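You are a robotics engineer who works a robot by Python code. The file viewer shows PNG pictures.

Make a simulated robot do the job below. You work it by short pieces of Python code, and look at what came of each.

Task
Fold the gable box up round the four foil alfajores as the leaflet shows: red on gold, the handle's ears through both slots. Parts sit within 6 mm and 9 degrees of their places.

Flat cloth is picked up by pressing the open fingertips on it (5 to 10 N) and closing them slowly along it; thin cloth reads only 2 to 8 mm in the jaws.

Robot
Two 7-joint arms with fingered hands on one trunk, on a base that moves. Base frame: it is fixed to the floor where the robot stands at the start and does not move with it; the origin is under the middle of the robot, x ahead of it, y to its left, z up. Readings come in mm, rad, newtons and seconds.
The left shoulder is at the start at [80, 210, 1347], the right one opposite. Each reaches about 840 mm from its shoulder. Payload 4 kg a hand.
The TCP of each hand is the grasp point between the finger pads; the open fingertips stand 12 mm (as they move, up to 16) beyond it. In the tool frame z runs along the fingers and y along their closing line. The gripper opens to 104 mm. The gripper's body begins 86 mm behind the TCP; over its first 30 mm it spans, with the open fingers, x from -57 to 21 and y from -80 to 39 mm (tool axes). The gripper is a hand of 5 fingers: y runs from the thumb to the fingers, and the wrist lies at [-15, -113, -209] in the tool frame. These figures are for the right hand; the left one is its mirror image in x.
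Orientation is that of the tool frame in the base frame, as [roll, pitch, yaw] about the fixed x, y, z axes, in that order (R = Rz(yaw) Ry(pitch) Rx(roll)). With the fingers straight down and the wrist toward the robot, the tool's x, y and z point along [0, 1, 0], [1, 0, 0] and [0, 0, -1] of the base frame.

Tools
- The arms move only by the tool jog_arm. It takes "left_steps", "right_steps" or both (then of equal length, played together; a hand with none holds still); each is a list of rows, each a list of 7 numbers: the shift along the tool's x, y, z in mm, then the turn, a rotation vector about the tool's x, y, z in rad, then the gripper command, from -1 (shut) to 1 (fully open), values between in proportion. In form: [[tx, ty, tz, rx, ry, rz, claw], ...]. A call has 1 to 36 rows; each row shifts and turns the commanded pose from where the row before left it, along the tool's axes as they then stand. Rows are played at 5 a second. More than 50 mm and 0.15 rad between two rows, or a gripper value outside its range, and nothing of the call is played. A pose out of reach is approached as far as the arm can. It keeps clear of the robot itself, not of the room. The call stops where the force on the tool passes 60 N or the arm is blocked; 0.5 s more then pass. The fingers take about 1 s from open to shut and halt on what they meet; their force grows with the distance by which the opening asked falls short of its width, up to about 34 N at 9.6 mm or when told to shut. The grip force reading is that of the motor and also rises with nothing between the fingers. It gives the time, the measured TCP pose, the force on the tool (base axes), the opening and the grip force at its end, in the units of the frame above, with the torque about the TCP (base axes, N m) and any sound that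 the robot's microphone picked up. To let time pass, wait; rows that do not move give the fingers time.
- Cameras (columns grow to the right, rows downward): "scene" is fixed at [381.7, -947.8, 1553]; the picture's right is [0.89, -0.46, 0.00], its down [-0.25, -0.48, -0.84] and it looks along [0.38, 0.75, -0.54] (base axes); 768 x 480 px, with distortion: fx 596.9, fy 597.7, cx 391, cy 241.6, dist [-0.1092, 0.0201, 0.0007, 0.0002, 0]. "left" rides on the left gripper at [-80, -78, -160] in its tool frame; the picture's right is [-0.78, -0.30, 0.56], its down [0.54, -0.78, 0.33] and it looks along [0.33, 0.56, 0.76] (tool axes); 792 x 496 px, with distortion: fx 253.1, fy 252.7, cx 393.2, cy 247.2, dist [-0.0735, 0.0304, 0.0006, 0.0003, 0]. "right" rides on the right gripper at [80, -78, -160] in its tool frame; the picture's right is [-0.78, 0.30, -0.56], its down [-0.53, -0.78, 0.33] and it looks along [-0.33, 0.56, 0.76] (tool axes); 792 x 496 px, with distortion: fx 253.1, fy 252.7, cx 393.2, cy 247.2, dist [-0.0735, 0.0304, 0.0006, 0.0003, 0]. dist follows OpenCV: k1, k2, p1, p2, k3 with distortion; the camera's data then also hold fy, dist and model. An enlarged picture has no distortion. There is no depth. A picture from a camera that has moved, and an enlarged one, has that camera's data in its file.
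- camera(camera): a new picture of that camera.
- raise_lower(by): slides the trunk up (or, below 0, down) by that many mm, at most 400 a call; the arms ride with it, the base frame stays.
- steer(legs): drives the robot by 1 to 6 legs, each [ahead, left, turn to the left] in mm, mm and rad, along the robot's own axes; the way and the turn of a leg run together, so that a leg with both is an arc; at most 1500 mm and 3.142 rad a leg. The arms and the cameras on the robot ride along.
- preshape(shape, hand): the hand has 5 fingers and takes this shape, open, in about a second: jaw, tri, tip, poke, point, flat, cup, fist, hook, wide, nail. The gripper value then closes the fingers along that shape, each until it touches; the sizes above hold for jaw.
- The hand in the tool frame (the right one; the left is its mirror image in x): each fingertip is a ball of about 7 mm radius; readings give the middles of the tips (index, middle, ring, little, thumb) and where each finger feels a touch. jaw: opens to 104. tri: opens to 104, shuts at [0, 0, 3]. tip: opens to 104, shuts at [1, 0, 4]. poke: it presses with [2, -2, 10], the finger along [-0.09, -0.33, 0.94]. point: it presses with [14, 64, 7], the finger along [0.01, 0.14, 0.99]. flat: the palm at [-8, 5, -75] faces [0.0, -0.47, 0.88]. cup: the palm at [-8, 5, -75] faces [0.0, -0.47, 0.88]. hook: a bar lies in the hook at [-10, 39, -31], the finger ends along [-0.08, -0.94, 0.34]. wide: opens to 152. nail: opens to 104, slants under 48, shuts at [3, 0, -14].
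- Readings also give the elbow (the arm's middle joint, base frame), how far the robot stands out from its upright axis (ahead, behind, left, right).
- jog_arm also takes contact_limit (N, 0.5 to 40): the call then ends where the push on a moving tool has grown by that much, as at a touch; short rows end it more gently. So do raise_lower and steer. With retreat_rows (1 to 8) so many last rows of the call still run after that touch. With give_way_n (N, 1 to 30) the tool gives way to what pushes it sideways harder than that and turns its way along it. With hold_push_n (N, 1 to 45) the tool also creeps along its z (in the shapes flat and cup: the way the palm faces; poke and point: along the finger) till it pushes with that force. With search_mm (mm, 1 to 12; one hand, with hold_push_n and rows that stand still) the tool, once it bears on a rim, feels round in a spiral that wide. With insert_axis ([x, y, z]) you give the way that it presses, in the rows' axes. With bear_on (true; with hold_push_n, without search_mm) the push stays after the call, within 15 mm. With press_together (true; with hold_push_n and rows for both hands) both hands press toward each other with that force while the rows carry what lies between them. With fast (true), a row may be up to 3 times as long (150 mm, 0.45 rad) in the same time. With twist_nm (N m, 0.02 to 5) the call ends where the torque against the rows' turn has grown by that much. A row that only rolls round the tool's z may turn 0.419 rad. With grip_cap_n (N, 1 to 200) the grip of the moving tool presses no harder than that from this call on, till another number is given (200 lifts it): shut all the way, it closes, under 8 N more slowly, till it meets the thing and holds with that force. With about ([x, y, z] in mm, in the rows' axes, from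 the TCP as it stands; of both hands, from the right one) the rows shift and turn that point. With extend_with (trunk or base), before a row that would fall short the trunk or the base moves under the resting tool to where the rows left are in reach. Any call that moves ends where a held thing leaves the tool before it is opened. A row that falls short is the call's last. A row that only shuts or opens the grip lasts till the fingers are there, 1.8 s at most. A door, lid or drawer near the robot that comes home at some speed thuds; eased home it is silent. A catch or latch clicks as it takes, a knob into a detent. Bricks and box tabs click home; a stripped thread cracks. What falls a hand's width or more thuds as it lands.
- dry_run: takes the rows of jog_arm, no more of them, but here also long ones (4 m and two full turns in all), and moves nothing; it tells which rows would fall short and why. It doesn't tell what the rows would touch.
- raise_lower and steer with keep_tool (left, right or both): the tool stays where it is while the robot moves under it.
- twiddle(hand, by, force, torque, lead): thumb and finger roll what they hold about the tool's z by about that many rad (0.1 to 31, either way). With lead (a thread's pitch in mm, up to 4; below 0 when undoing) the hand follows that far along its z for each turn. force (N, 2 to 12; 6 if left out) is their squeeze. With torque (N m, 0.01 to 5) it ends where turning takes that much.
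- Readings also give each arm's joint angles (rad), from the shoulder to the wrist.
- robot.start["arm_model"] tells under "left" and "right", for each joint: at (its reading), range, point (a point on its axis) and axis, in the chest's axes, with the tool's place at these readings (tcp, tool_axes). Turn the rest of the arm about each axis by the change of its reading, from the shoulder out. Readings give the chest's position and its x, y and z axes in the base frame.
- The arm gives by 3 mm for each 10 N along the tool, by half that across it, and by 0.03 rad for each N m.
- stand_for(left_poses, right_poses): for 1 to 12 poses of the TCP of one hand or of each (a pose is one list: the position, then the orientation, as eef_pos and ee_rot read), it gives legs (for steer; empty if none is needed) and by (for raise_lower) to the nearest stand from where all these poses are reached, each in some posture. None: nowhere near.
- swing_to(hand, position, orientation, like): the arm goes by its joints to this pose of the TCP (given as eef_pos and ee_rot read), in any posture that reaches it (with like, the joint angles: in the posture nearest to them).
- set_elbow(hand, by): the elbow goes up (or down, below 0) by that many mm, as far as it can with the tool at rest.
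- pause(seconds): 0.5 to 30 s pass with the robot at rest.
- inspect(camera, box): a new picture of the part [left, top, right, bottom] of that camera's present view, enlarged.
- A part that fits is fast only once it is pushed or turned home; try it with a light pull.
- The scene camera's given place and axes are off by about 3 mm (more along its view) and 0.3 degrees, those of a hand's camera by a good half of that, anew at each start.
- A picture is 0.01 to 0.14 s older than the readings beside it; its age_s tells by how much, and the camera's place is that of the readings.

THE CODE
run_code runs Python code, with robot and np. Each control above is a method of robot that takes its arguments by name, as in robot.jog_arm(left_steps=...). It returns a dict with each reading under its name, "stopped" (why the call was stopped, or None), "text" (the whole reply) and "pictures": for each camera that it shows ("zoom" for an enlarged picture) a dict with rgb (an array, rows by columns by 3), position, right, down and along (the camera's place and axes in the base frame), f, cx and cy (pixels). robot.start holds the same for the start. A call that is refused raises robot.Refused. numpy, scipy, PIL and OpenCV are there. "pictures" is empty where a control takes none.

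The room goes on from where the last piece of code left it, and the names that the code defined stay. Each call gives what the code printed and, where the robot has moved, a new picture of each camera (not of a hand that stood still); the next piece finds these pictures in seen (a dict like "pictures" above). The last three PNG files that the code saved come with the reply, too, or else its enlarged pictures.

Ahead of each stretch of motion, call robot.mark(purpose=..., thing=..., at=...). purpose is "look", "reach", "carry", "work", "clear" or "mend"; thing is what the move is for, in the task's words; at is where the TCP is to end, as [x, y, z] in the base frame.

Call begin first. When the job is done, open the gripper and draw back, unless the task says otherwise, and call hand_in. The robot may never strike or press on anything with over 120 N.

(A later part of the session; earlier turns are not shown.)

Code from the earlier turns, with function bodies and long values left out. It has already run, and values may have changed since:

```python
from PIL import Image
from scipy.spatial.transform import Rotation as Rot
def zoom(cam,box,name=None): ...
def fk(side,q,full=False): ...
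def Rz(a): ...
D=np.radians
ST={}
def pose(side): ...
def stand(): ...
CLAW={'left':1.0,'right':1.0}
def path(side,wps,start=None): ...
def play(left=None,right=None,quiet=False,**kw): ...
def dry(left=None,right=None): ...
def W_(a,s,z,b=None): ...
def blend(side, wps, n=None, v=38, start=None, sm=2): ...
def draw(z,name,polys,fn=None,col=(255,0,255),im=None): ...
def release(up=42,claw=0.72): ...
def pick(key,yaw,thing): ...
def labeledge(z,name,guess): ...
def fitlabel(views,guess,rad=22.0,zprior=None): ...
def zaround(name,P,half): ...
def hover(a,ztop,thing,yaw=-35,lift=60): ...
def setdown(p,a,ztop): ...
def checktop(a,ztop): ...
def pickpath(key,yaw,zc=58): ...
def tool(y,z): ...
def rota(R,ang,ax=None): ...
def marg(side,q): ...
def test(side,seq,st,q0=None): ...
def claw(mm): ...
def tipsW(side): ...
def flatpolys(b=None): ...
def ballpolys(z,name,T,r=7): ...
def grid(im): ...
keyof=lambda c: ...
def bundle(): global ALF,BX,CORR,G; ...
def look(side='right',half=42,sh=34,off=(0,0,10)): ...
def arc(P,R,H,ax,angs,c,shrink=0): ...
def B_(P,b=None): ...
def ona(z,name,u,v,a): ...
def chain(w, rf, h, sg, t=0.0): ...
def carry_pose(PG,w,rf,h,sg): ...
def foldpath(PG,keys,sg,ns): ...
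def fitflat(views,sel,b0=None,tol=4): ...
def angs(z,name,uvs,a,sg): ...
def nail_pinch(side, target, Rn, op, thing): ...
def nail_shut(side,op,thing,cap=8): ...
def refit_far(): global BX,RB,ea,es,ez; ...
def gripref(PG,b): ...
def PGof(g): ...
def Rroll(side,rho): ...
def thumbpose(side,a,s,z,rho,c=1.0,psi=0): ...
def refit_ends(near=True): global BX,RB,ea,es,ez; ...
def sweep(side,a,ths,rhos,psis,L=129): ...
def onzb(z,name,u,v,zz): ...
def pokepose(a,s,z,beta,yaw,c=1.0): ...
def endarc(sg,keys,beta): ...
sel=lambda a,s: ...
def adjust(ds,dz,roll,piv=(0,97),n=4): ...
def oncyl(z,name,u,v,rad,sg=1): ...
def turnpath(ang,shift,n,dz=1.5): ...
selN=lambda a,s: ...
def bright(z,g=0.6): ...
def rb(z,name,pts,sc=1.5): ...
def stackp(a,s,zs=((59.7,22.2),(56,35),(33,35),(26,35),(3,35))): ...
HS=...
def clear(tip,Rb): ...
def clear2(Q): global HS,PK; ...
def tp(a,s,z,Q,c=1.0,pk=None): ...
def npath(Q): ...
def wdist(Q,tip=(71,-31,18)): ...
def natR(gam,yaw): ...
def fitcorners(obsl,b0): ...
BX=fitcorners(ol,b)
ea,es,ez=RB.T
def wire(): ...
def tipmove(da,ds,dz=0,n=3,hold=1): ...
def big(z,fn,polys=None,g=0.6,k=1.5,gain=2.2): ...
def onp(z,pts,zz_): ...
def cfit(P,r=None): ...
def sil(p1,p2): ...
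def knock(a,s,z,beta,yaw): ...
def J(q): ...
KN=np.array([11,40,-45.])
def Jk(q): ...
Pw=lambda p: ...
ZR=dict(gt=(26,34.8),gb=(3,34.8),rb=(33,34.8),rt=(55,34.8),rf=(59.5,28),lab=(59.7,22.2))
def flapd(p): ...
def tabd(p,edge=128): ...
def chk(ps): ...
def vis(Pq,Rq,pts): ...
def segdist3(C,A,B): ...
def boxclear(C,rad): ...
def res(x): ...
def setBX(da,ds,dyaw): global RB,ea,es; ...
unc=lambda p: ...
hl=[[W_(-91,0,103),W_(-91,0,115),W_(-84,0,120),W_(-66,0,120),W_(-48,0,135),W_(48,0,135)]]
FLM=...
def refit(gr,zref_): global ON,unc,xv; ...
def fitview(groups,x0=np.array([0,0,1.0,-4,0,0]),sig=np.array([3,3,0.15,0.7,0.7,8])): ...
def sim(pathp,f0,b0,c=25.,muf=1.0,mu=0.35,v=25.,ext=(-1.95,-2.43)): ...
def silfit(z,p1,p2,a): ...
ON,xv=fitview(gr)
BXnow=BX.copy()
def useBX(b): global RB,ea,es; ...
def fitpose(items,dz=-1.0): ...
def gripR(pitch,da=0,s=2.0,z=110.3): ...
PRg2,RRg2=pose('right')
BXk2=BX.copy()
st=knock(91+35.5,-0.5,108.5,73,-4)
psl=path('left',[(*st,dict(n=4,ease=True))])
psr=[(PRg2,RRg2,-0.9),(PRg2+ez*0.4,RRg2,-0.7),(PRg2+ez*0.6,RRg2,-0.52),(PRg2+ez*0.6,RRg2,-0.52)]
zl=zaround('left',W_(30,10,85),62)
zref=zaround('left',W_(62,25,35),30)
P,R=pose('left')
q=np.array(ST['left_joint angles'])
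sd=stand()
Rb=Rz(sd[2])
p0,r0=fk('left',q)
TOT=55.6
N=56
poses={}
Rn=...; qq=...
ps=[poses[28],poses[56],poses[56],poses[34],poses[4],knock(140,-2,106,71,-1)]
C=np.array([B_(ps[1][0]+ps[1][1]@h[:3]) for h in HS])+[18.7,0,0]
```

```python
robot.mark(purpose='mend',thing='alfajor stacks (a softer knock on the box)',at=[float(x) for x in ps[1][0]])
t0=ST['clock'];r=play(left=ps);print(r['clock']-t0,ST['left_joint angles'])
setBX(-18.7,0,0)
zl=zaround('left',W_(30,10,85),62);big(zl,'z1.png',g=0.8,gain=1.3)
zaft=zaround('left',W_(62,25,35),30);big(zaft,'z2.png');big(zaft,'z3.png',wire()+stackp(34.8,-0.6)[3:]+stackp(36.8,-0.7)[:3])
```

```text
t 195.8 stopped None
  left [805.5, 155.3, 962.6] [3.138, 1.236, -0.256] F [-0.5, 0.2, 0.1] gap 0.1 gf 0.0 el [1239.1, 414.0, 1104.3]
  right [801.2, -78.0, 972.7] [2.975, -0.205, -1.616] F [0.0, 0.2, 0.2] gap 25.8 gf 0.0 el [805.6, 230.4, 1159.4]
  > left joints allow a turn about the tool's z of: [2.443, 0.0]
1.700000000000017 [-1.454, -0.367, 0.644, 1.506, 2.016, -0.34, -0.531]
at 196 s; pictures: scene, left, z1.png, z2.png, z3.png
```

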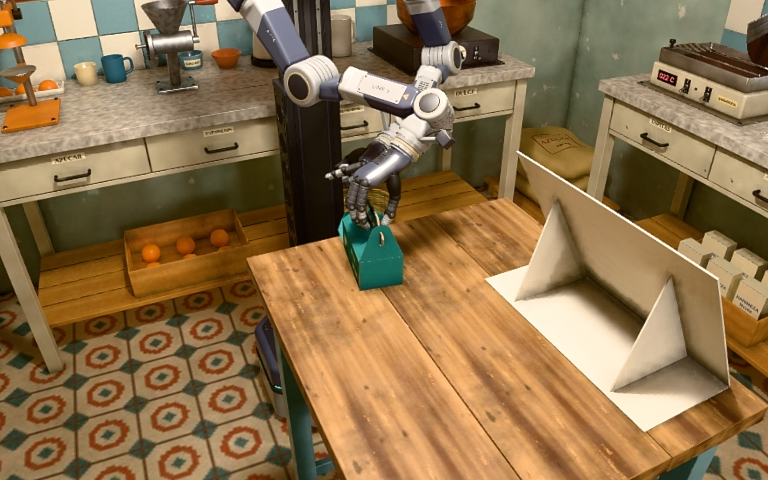

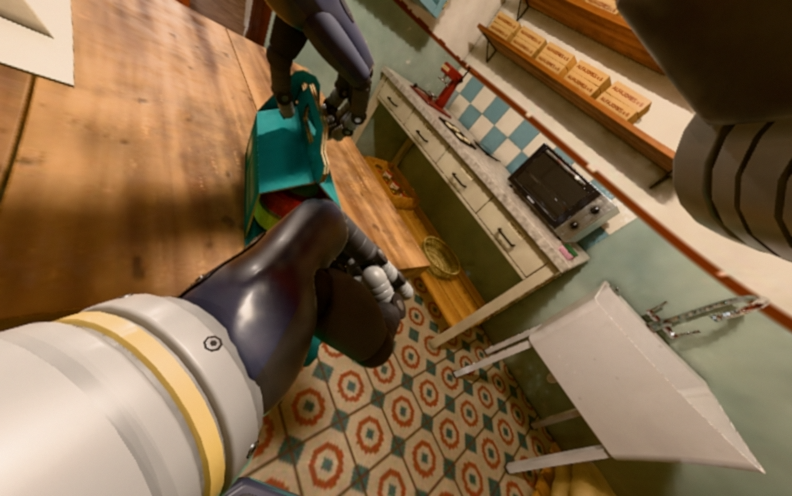

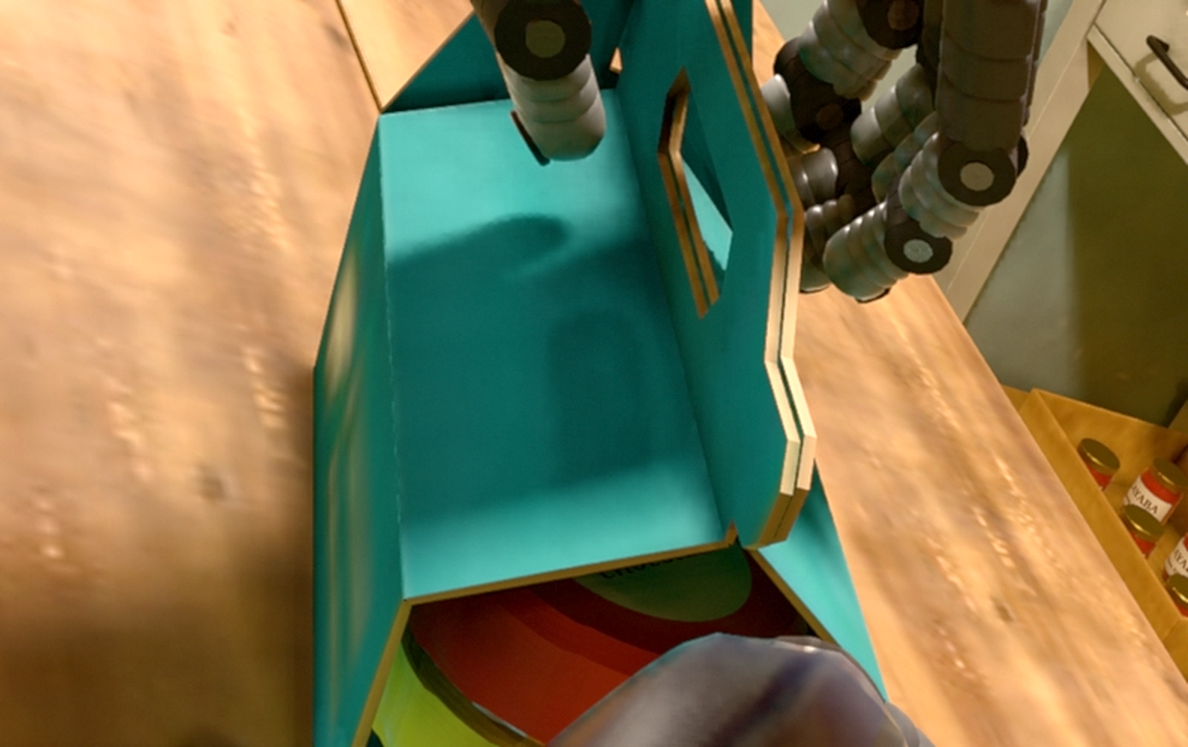

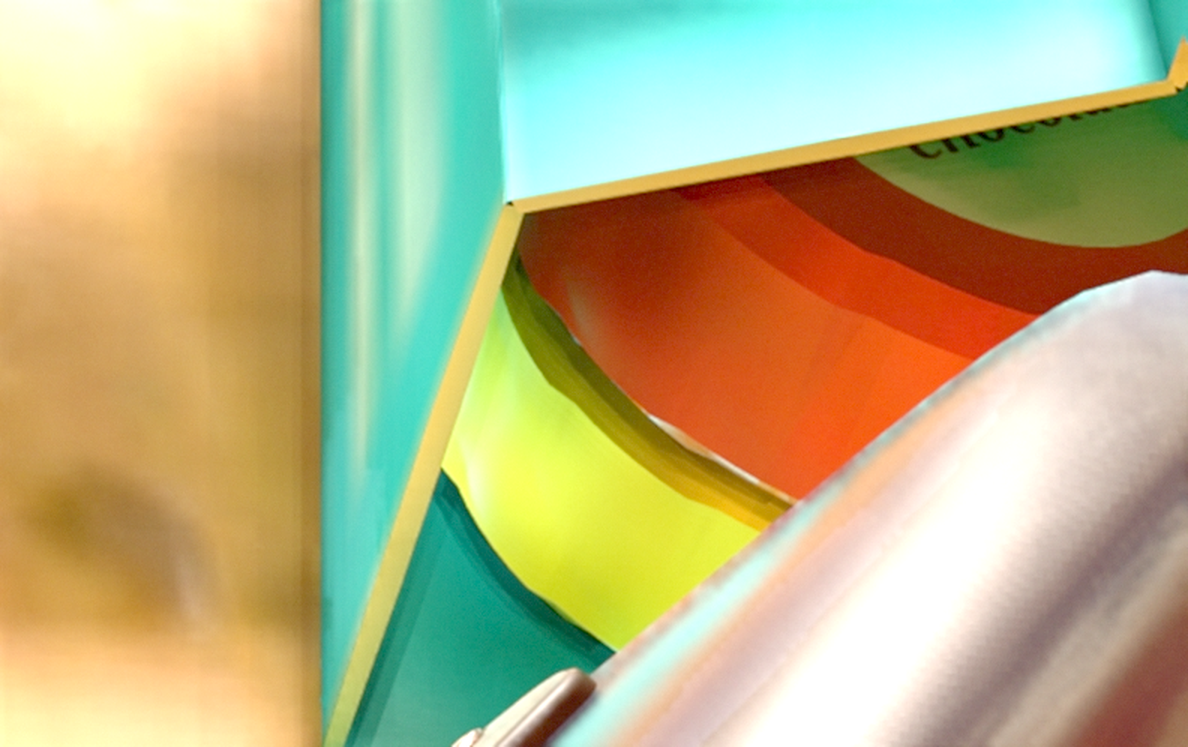

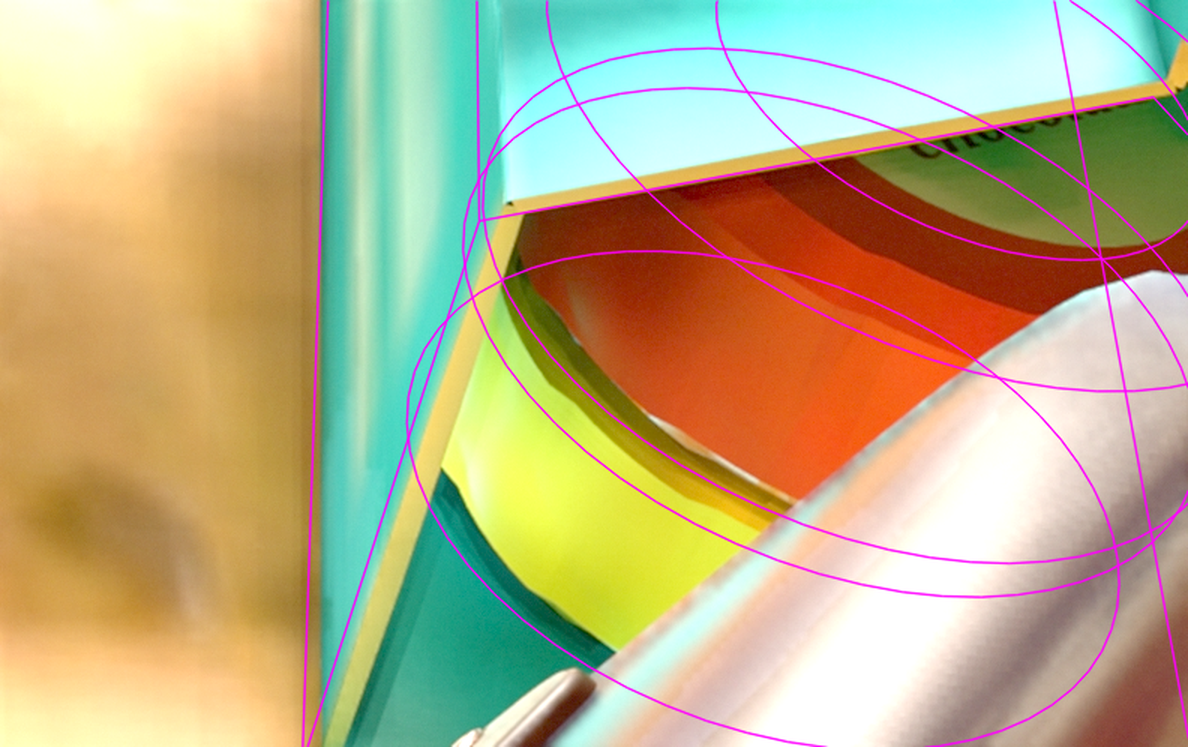

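```python
itL=[(zl,'left',(405,603),(77.7,41.7,64.85)),(zaft,'left',(513,209),(77.7,41.7,64.85)),(zl,'left',(380,117),(-77.7,42,65.5)),(zl,'left',(315,368),(-77.7,42.6,-1)),(zaft,'left',(1174,85),(77.7,1.0,92.8)),(zl,'left',(780,360),(66.1,0,119)),(zl,'left',(790,215),(48.2,0,134))]
bL=fitpose(itL,0);useBX(bL)
F2=dict(gt=[(503,295),(520,335),(548,380),(600,428),(690,497),(757,530)],gb=[(443,468),(462,497),(480,532),(525,587),(570,617),(615,649)],rb=[(522,265),(545,300),(580,345),(650,417),(720,462),(795,503)],lab=[(857,157),(900,190),(960,217),(1030,238),(1110,247),(1185,231)])
c=onp(zaft,[(513,209)],64.85)[0];off=c-[77.7,41.7,64.85];print(c)
for k,v in F2.items():
    x,e=cfit(onp(zaft,v,ZR[k][0])-off,ZR[k][1]);print(k,x[:2].round(2).tolist(),round(e,2))
print(B_(pose('right')[0]))
zs=zaround('scene',W_(20,0,50),56)
im=draw(zs,'scene',wire());Image.fromarray(im).resize((1188,747),Image.LANCZOS).save('z1.png')
```

```text
[803.5 -50.7] -12.42 0.9 [0.6 0.6 0.1 1.2 1.3 0.7 1.3]
[77.4 41.4 64.8]
gt [36.21, -1.12] 0.29
gb [35.3, -1.0] 0.43
rb [38.39, -1.22] 0.35
lab [37.48, -1.63] 0.36
[-27.1   3.6 110.6]
at 196 s; pictures: z1.png
```

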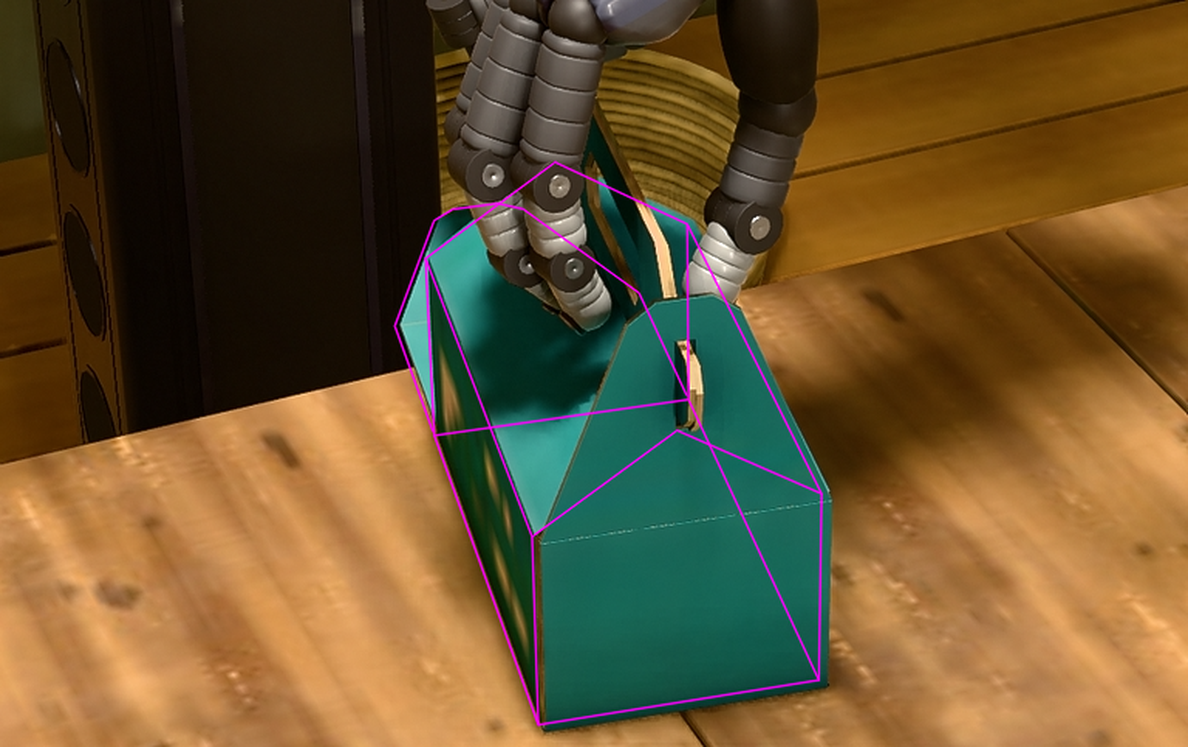

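```python
PK=np.array([-3.1,1.4,2.6])
eg=W_(141,0,0,BXnow);en=Rz(D(-2.4))@np.array([0,1.,0]);print('edge at a',[B_(eg+np.cross(en,ez)*t) for t in(-40,0,40)])
def chk(ps):
    for p_,R_,c_ in ps:
        Cw=np.array([p_+R_@h[:3] for h in HS]);C=np.array([B_(c) for c in Cw])
        tb=(np.hypot(np.maximum(0,(Cw-eg)@en),np.maximum(0,C[:,2]+2))-HS[:,3]).min()
        print(B_(p_+R_@PK).round(0),'flap',round(min(flapd(c)-h[3] for c,h in zip(C,HS)),1),'table',round(tb,1),'cam',C[-2].round(0))
w=[pokepose(200,45,52,60,7),pokepose(205,60,-18,52,10),pokepose(200,18,-31,52,10)]
psl=blend('left',w);chk(psl)
Qz=Rz(BX[3]-BXk2[3]);Pg=BX[:3]+Qz@(PRg2-BXk2[:3])+es*0.7;Rg3=Qz@RRg2
psr=path('right',[(Pg,Rg3,CLAW['right'],dict(n=4,ease=True))]);print(B_(Pg))
keys=[(-4,119,10,11,52),(6,117,10,13,52),(17,114,11,16,53),(28,110,12,19,55),(39,106,13,22,58),(50,101,14,25,61),(60,96,14,28,64),(66,93,14,30,66),(71,91,13,31,67)]
def arcp(th,L,s,yaw,beta): return pokepose(80+L*np.cos(D(th)),s,L*np.sin(D(th)),beta,yaw)
sw=[arcp(*k) for k in keys];chk(sw)
dry(left=psl+sw+[pokepose(100,12,87,67,31),pokepose(89,10,87,67,31)],right=psr)
```

```text
edge at a [array([126.3, -38.5,   0. ]), array([133.3,   0.9,   0. ]), array([140.3,  40.3,   0. ])]
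[200. -25.  91.] flap 55.1 table 68.3 cam [280.  98. 223.]
[200.   3.  75.] flap 52.5 table 56.6 cam [285. 114. 214.]
[200.  33.  57.] flap 57.9 table 43.8 cam [290. 130. 203.]
[202.  50.  27.] flap 42.5 table 30.1 cam [294. 133. 180.]
[204.  55.  -7.] flap 36.2 table 22.4 cam [296. 125. 152.]
[203.  40. -24.] flap 25.4 table 23.9 cam [295. 106. 137.]
[200.  18. -31.] flap 12.6 table 25.1 cam [292.  84. 130.]
[-48.7   4.2 109.7]
[199.  10.  -8.] flap -5.4 table 25.9 cam [292.  74. 152.]
[196.  10.  12.] flap 10.9 table 30.6 cam [292.  71. 173.]
[189.  11.  33.] flap 31.9 table 37.0 cam [288.  69. 193.]
[177.  12.  52.] flap 50.0 table 41.1 cam [281.  70. 208.]
[162.  13.  67.] flap 55.9 table 45.7 cam [272.  73. 218.]
[145.  14.  77.] flap 58.6 table 50.0 cam [261.  76. 223.]
[128.  14.  83.] flap 59.2 table 52.5 cam [251.  76. 224.]
[118.  14.  85.] flap 58.6 table 52.4 cam [245.  76. 221.]
[110.  13.  86.] flap 58.0 table 52.5 cam [239.  75. 220.]
every row is in reach
left fingertips at the last pose, as now bent (base frame): [[831.0, 36.0, 949.0], [878.0, 56.0, 959.0], [890.0, 63.0, 947.0], [900.0, 69.0, 938.0], [867.0, 52.0, 970.0]]
right fingertips at the last pose, as now bent (base frame): [[777.0, -104.0, 972.0], [777.0, -87.0, 969.0], [778.0, -71.0, 970.0], [779.0, -53.0, 978.0], [817.0, -100.0, 966.0]]
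at 196 s; pictures: scene
```

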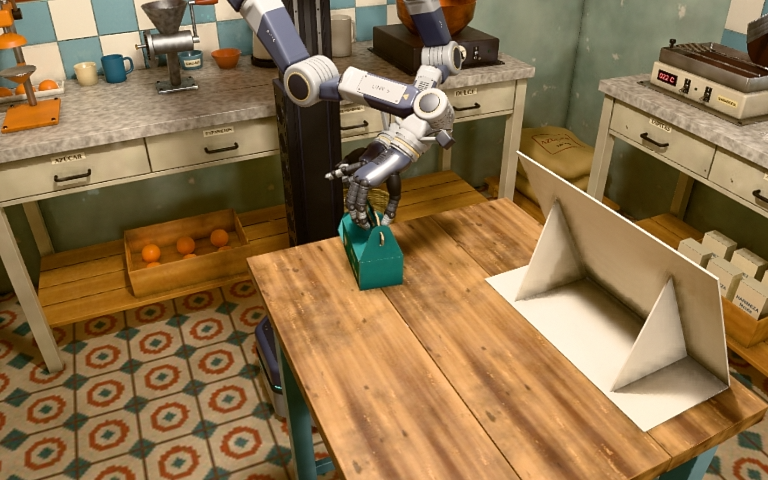

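```python
robot.mark(purpose='reach',thing='second end flap (finger under it)',at=[float(x) for x in psl[-1][0]])
r=play(left=psl+[psl[-1]],right=psr)
print(B_(tipsW('left')[0]),B_(pose('right')[0]),B_(np.array(ST['right_elbow'])))
zB=zaround('left',W_(70,0,45),52);big(zB,'z1.png',g=0.8,gain=1.4)
zC=zaround('left',W_(152,0,0),76);big(zC,'z2.png',g=1,gain=1.0)
zr=zaround('right',W_(-50,10,90),55)
im=draw(zr,'right',wire()+hl,im=bright(zr,0.8));Image.fromarray(im).resize((1188,747),Image.LANCZOS).save('z3.png')
```

```text
t 197.7 stopped None
  left [868.9, 142.6, 832.0] [-3.139, 0.908, -0.035] F [0.0, 0.4, -0.1] gap 0.1 gf 0.1 el [1208.0, 451.9, 1098.3]
  right [796.7, -98.6, 971.8] [2.971, -0.2, -1.599] F [-0.1, 0.7, -0.2] gap 25.8 gf 0.1 el [804.6, 218.6, 1173.4]
  > left joints allow a turn about the tool's z of: [2.269, 0.0]
  > right joints allow a turn about the tool's z of: [0.349, -4.189]
[202.6  18.4 -30.8] [-48.2   3.7 109.7] [263.3 -56.9 311.3]
at 198 s; pictures: scene, right, left, z1.png, z2.png, z3.png
```

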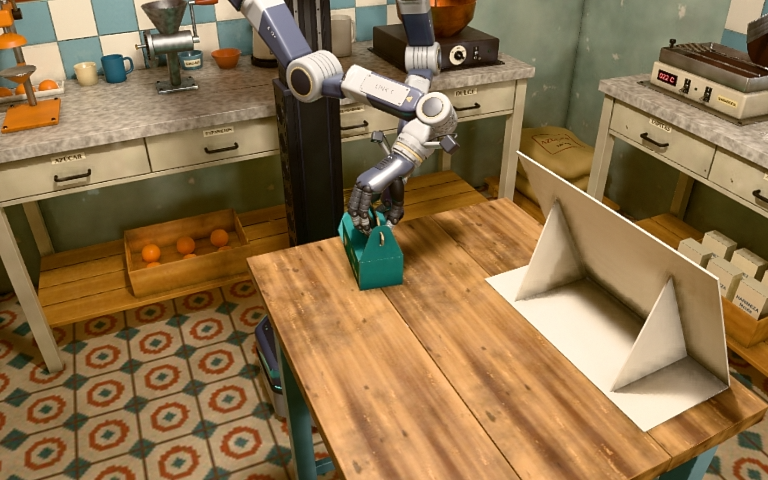

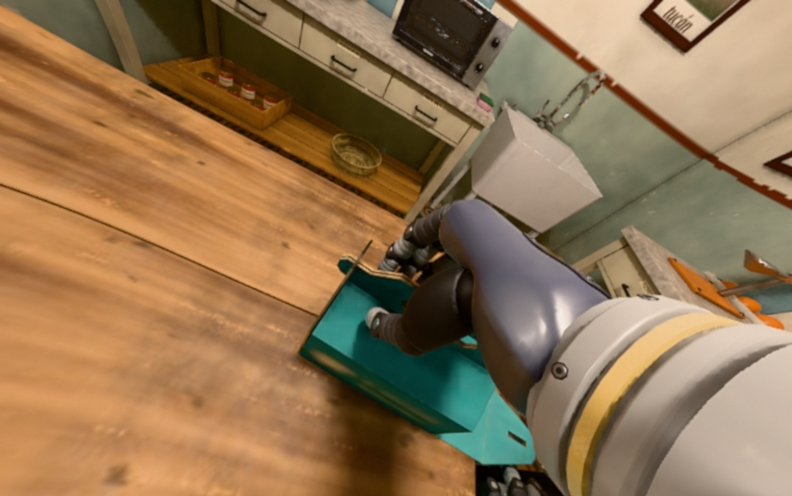

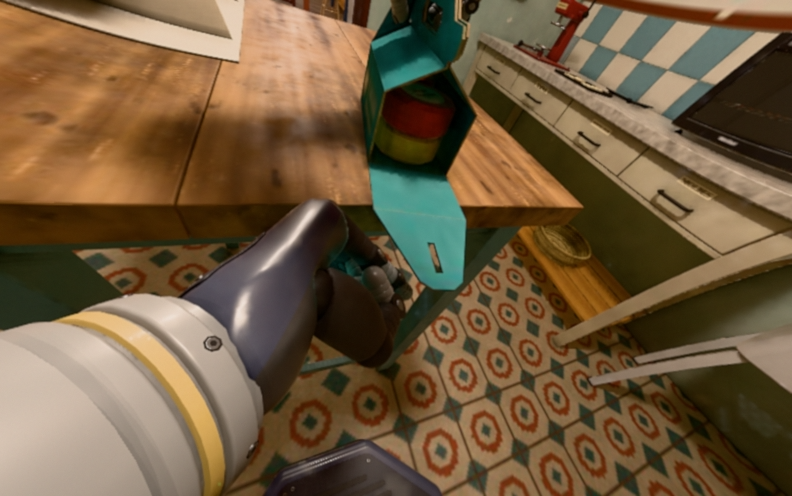

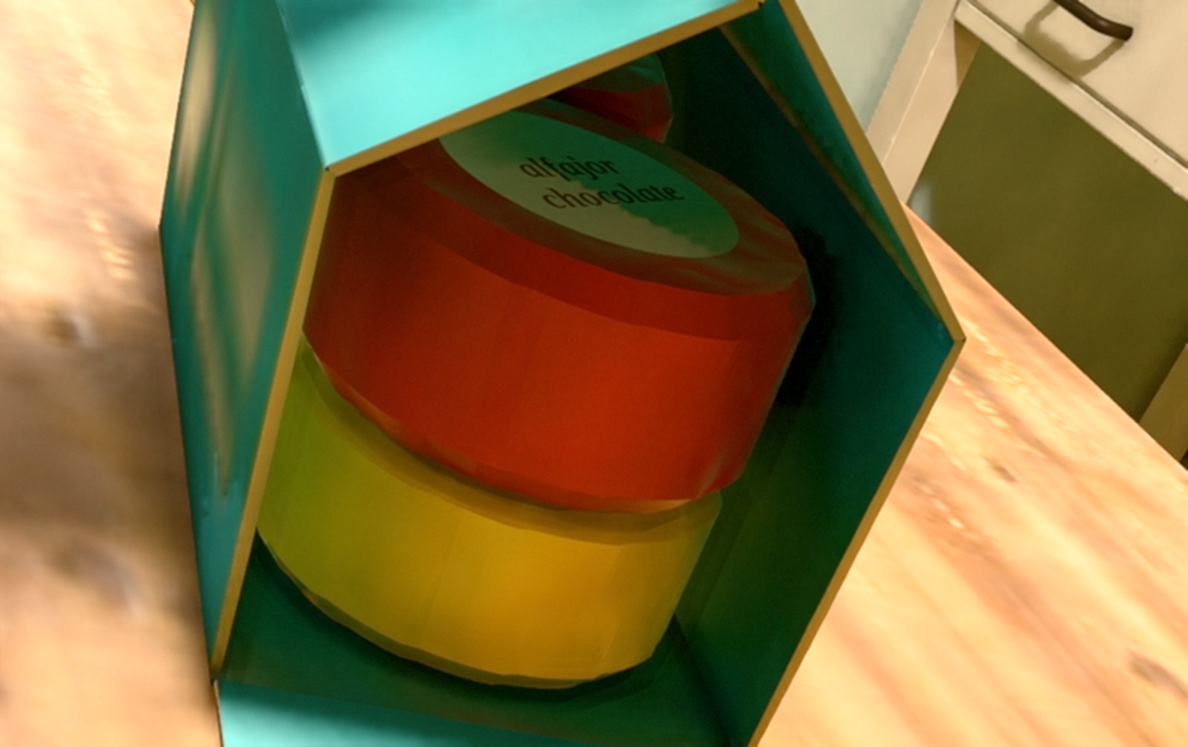

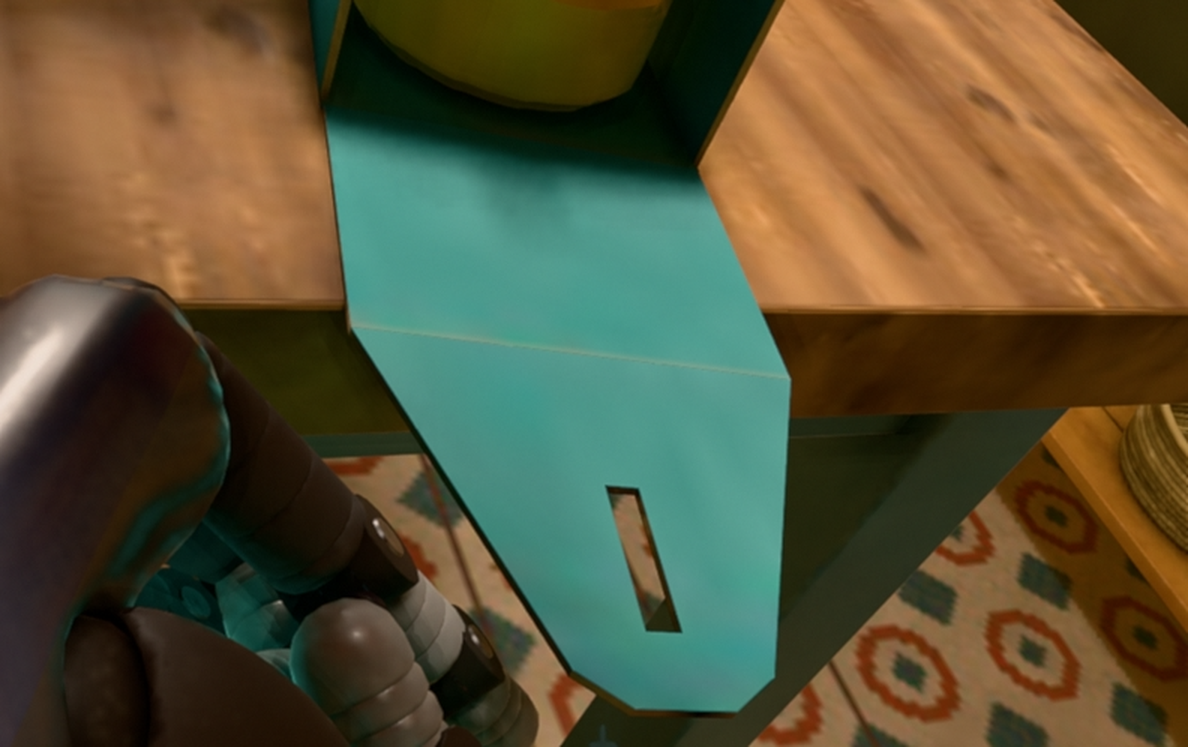

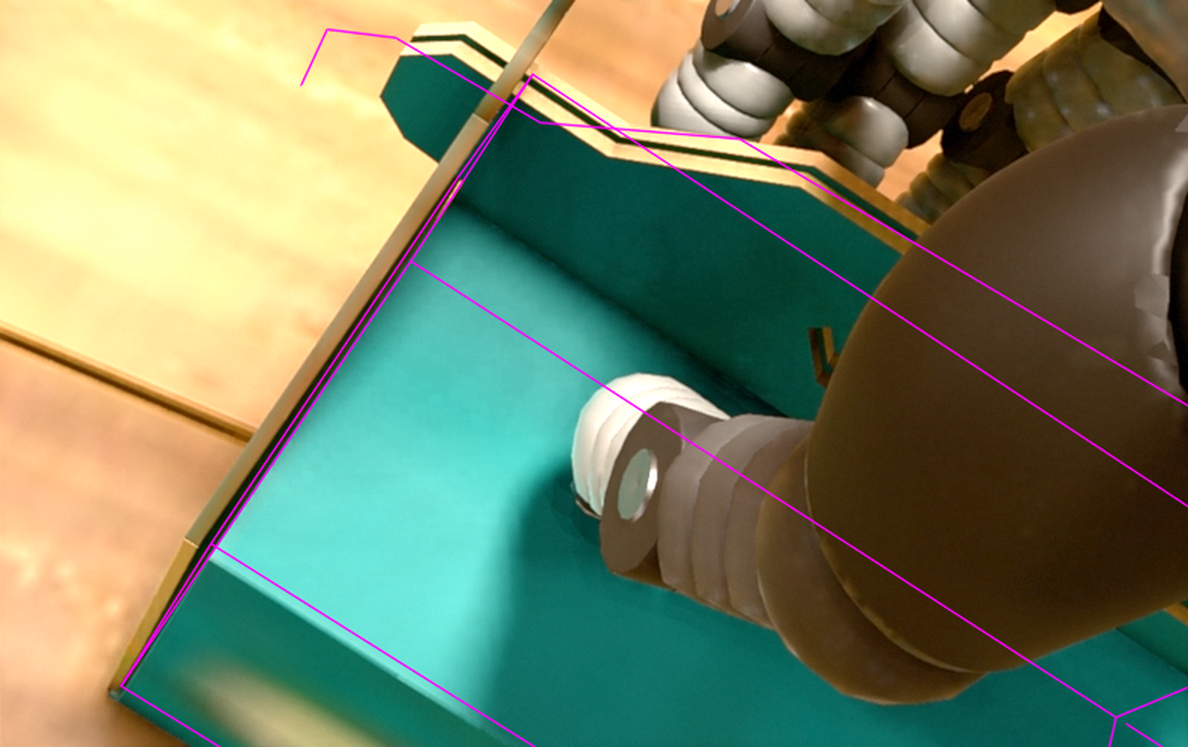

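```python
FV=dict(x0=np.array([0,0,0.5,0,0,0]),sig=np.array([3,3,1.5,3,3,8]))
pc=[(790,378),(352,325),(775,677),(740,712),(637,709),(574,670),(638,488),(605,486),(682,632),(646,631),(698,170)]
gr=[(zC,p,(a,s,0),'flap') for p,(a,s) in zip(pc,FLM)]
gr+=[(zB,(219,682),(80,41.7,0),''),(zB,(329,173),(77.7,41.7,64.85),'lean'),(zB,(958,341),(77.7,-41.7,64.85),'lean'),(zB,(757,5),(77.7,1.3,93.0),'apex')]
refit(gr,zB)
print('label',cfit(ON(zB,[(440,140),(470,175),(530,210),(600,240),(680,257),(725,253),(738,235),(715,200),(650,157),(570,125),(515,111)],59.7))[0].round(2).tolist())
print('gold rim',cfit(ON(zB,[(258,525),(285,565),(330,603),(390,638),(460,665),(540,680),(600,676),(650,658)],3.3),34.8)[0][:2],'bottom',cfit(ON(zB,[(300,595),(380,648),(470,681),(560,688)],0),31.5)[0][:2])
print('back red flank',ON(zB,[(668,95),(672,112)],55),ON(zB,[(668,95),(672,112)],56.5))
hl=[[W_(-91,0,103),W_(-91,0,114),W_(-84.5,0,119),W_(-66,0,119),W_(-48,0,134),W_(48,0,134)]]
im=draw(zr,'right',wire()+hl,im=bright(zr,0.8));Image.fromarray(im).resize((1188,747),Image.LANCZOS).save('z2.png')
big(zB,'z1.png',stackp(35.5,-1)[3:]+stackp(37.5,-1.3)[:3]+stackp(-35,2.7)[:2],g=0.7,gain=1.8)
print(B_(pose('right')[0]),[B_(t) for t in tipsW('right')])
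```

```text
x [ 0.4 -1.1  0.5  0.9 -0.7 -2.6  1.  -0.1 -1.3 -1.3] errs [0.6 0.6 0.  0.3 0.3 0.1 0.3 0.2 0.3 0.  0.1 0.3 0.1 0.1 0.1]
x [-0.1 -0.2  0.5  1.  -0.6 -0.3  1.  -0.1 -1.3 -1.3] errs [0.6 0.5 0.  0.3 0.3 0.1 0.3 0.2 0.3 0.  0.1 0.3 0.1 0.1 0.1]
x [-0.1 -0.1  0.5  1.  -0.6 -0.   1.  -0.1 -1.3 -1.3] errs [0.6 0.5 0.  0.3 0.3 0.1 0.3 0.2 0.3 0.  0.1 0.3 0.1 0.1 0.1]
[803.7 -51.  862.1] -12.59 unc [ 72.  -20.   14.8]
label [37.06, -1.43, 22.18]
gold rim [35.8 -1.6] bottom [36.8 -0.4]
back red flank [[-35.3 -33.7  55. ]
 [-26.  -32.1  55. ]] [[-28.8 -31.5  56.5]
 [-19.8 -29.9  56.5]]
[-48.    3.6 109.7] [array([-57.9, -15.5, 110.2]), array([-41.4, -18.1, 107.6]), array([-25.6, -20.2, 107.2]), array([ -7.7, -24.7, 116.5]), array([-45.4,  23.5, 103.3])]
at 198 s; pictures: z2.png, z1.png
```

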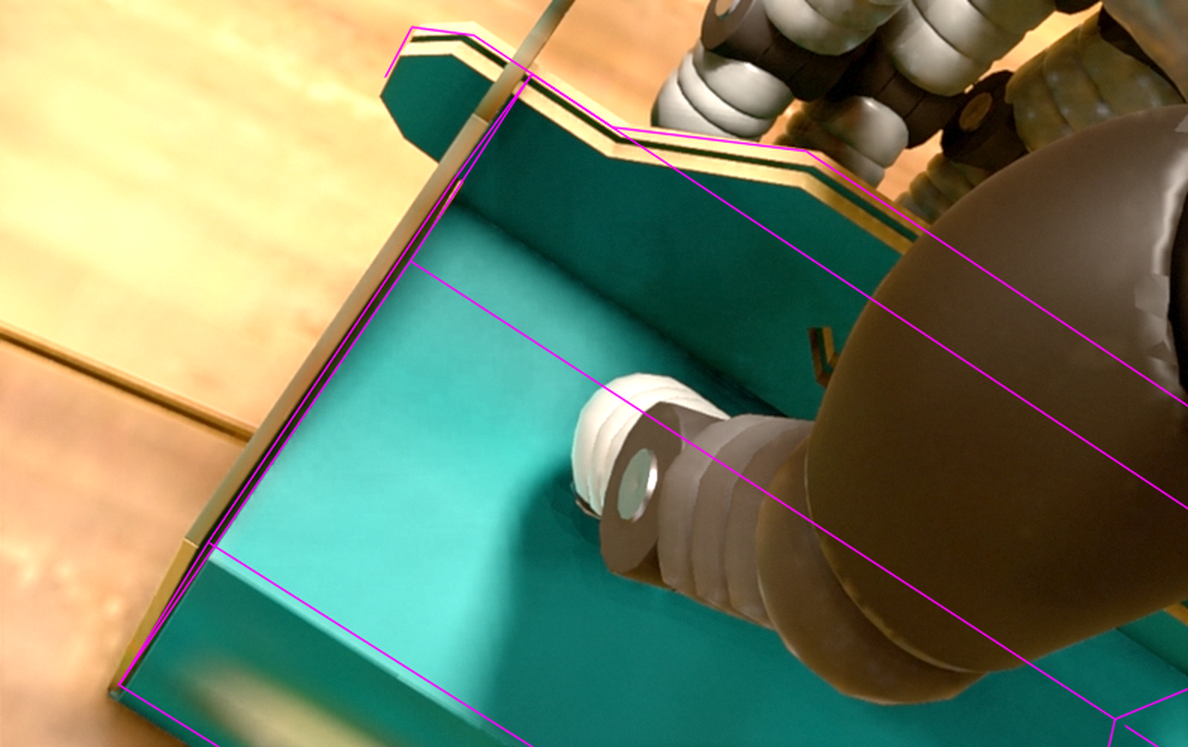

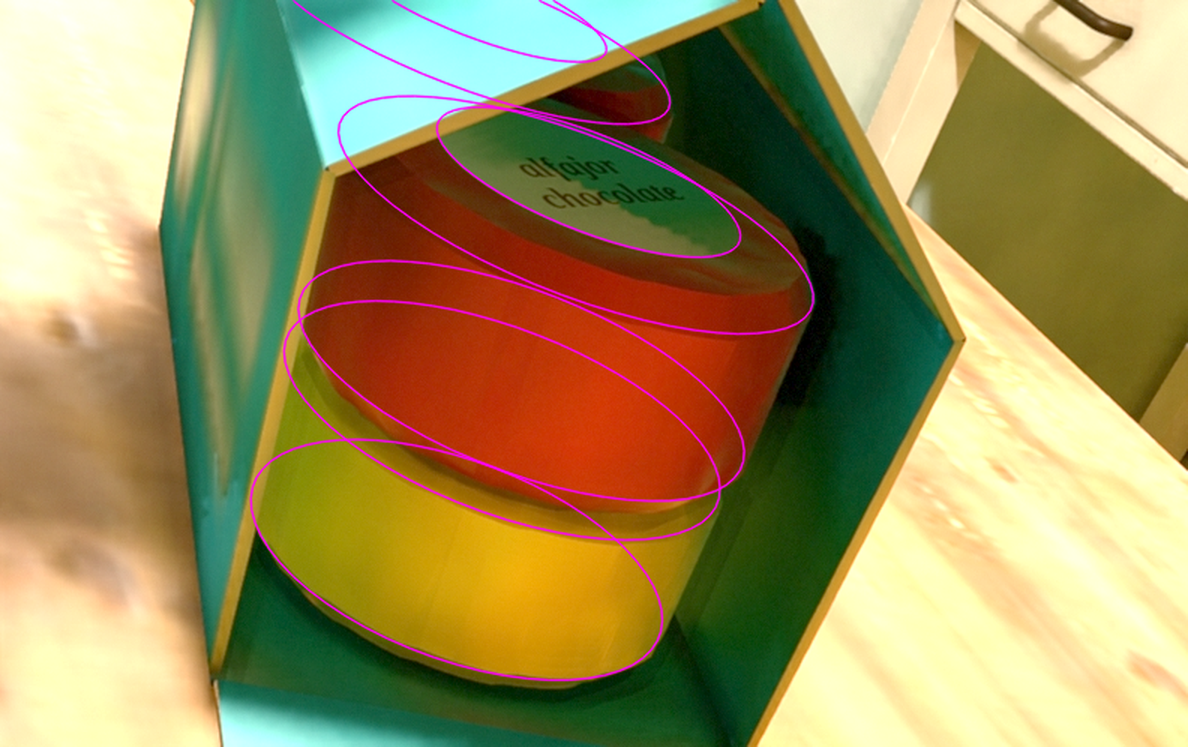

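```python
Pr,Rr=pose('right');Pq=Pr-es*1.0-ea*0.7
psr=[(Pq,Rr,-0.6),(Pq,Rr,-0.8),(Pq,Rr,-1),(Pq,Rr,-1),(Pq,Rr,-1),(Pq,Rr,-1)]
robot.mark(purpose='reach',thing='box handles (hold the box)',at=[float(x) for x in Pq])
r=play(right=psr,grip_cap_n=6)
print(B_(pose('right')[0]),[B_(t) for t in tipsW('right')],r.get('right_mean force'),r['right_torque'])
zB=zaround('left',W_(70,0,55),60);big(zB,'z1.png',wire()+stackp(35.5,-1)[3:]+stackp(37.5,-1.3)[:3]+stackp(-35,2.7)[:2],g=0.8,gain=1.4)
zC=zaround('left',W_(152,0,0),76);big(zC,'z2.png',wire(),g=1,gain=1.0)
zE=zoom('left',[420,0,516,60]);big(zE,'z3.png',[[W_(66,0,119),W_(84.5,0,119),W_(91,0,114),W_(91,0,103),W_(84.5,0,98),W_(77.7,0,98),W_(77.7,0,92.5)]],g=0.9,gain=1.2)
```

```text
t 200.2 stopped None
  left [868.6, 142.6, 832.2] [-3.139, 0.908, -0.035] F [0.1, 0.8, 0.0] gap 0.1 gf 0.1 el [1208.0, 451.9, 1098.3]
  right [795.5, -97.8, 970.7] [2.971, -0.2, -1.599] F [-1.0, 0.4, 0.2] gap 0.4 gf 6.1 el [804.6, 218.6, 1173.4]
  > left_mean force: [0.07, 0.18, -0.03]
  > right_mean force: [-0.65, -0.02, 0.4]
  > right_touch: [[7.0, 1.7, 4.8], [-10.3, -0.2, 2.2], [-26.7, -3.2, -1.0], -, [-2.0, -2.9, 2.7]]
  > right joints allow a turn about the tool's z of: [0.349, -4.189]
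[-47.5   2.2 108.6] [array([-55.2,  -4.9, 105.8]), array([-39.2,  -5.3, 104.4]), array([-20.9,  -4.6, 102.9]), array([ -3.8,  -7.1, 111.6]), array([-46.7,  10.2, 105.1])] [-0.65, -0.02, 0.4] [-0.01, 0.02, 0.04]
at 200 s; pictures: scene, right, z1.png, z2.png, z3.png
```

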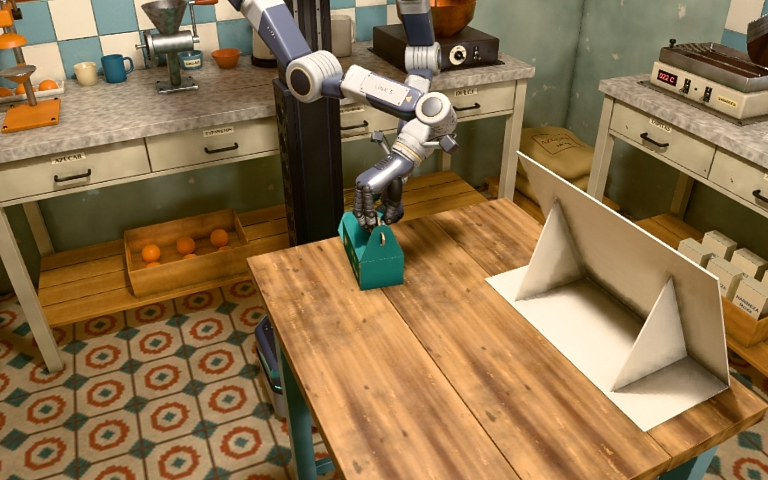

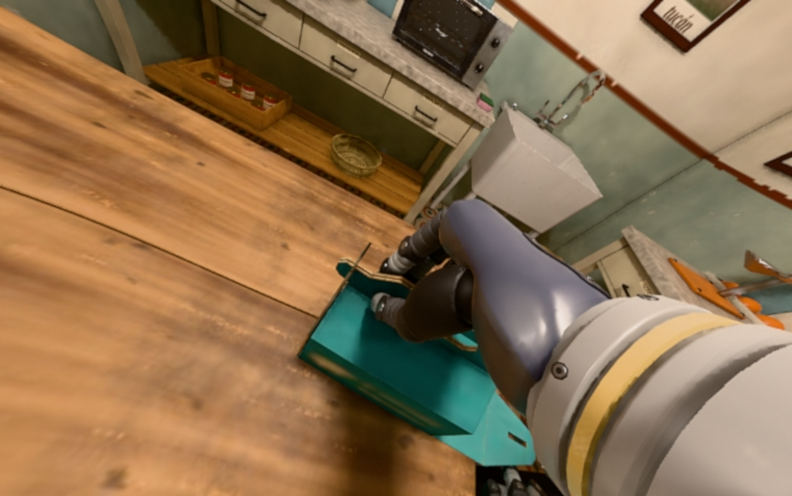

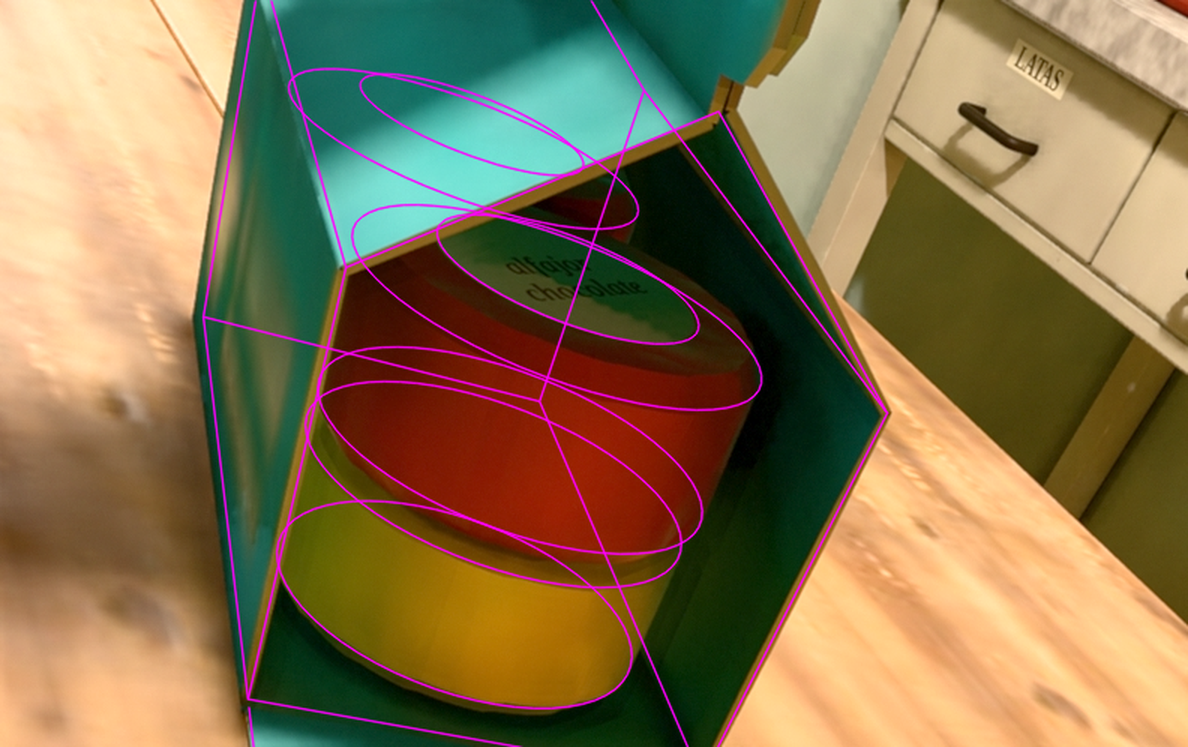

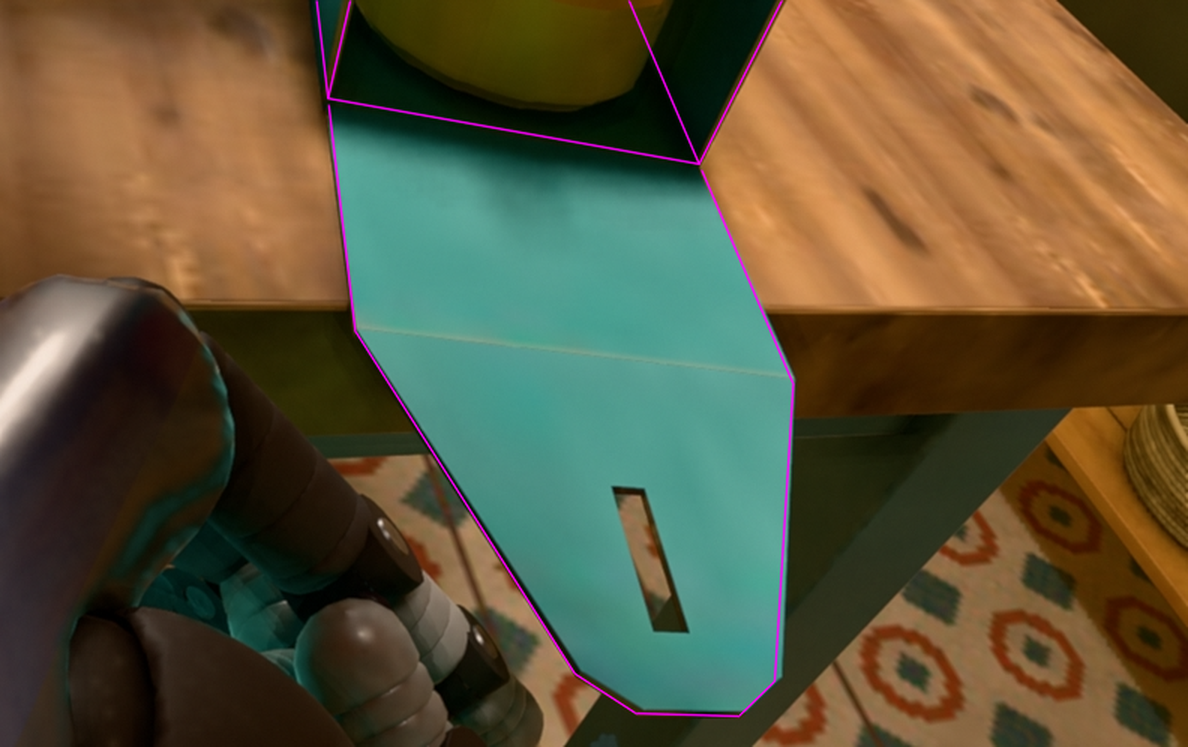

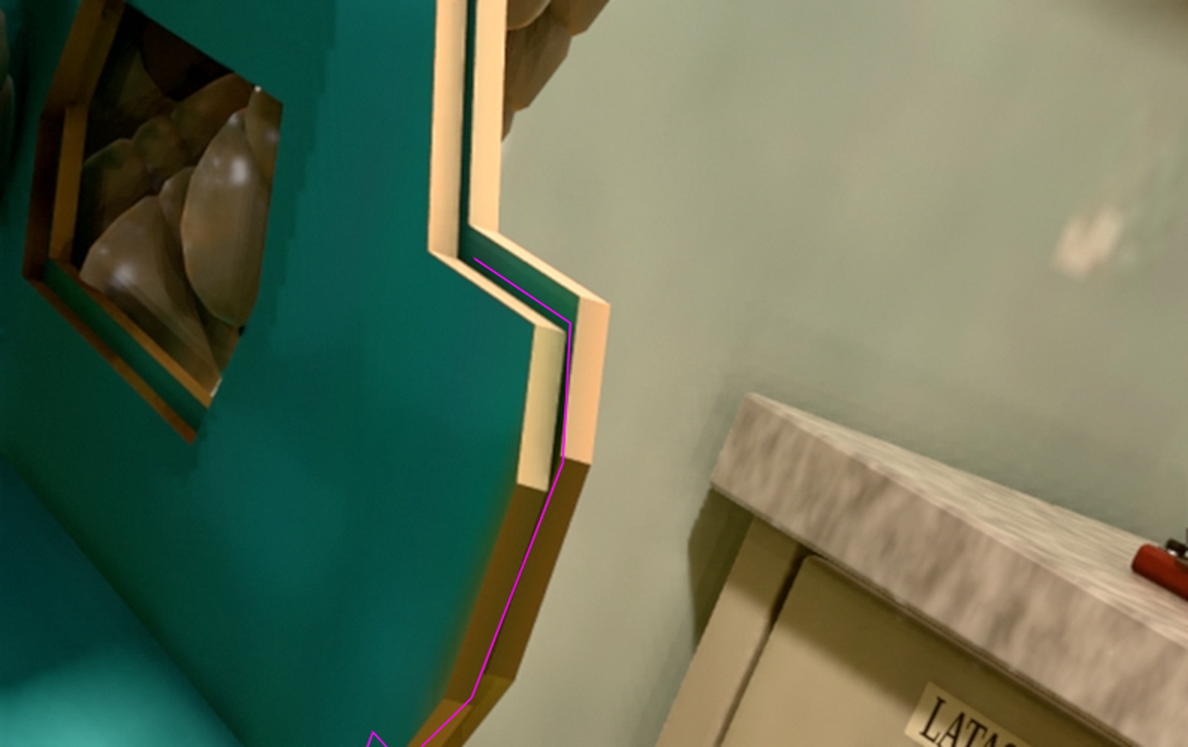

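```python
def flapd2(p,phi):
    a,s,z=p;u=(a-80)*np.cos(phi)+(z+1)*np.sin(phi);n_=-(a-80)*np.sin(phi)+(z+1)*np.cos(phi)
    return flapd([80+u,s,n_-1])-1
keys=[(-4,119,9,11,52),(6,117,9,13,52),(17,114,10,16,53),(28,110,11,19,54),(39,106,12,22,56),(50,101,13,25,59),(60,96,13,28,62),(66,93,13,30,64),(71,91,12,31,65)]
sw=[arcp(*k) for k in keys]
for k,(p_,R_,c_) in zip(keys,sw):
    phi=D(k[0])+np.arcsin(8.5/k[1]);C=np.array([B_(p_+R_@h[:3]) for h in HS]);d=np.array([flapd2(c,phi) for c in C])-HS[:,3]
    print(k[0],d[:4].round(1),'others',d[4:].min().round(1),'cam',C[-2].round(0))
psl=blend('left',sw,v=20,sm=0.7);print(len(psl));dry(left=psl)
```

```text
-4 [-6.2 -5.9  4.2 12.8] others 9.0 cam [292.  73. 152.]
6 [-6.1 -5.6  5.7 15.7] others 10.8 cam [292.  70. 173.]
17 [-5.5 -5.4  7.1 18.2] others 13.3 cam [288.  68. 193.]
28 [-4.6 -5.6  7.5 19.5] others 13.9 cam [280.  67. 209.]
39 [-3.3 -5.4  7.5 20. ] others 14.7 cam [270.  67. 221.]
50 [-1.7 -4.3  7.3 19.8] others 15.6 cam [259.  70. 227.]
60 [-0.1 -2.9  6.6 18.8] others 15.7 cam [249.  71. 227.]
66 [ 0.9 -1.5  6.6 18.3] others 16.0 cam [243.  71. 225.]
71 [ 1.5 -0.4  5.8 17.2] others 15.5 cam [237.  70. 224.]
10
every row is in reach
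left fingertips at the last pose, as now bent (base frame): [[837.0, 55.0, 946.0], [884.0, 75.0, 957.0], [896.0, 82.0, 946.0], [907.0, 87.0, 937.0], [873.0, 70.0, 968.0]]
at 200 s; pictures: scene
```

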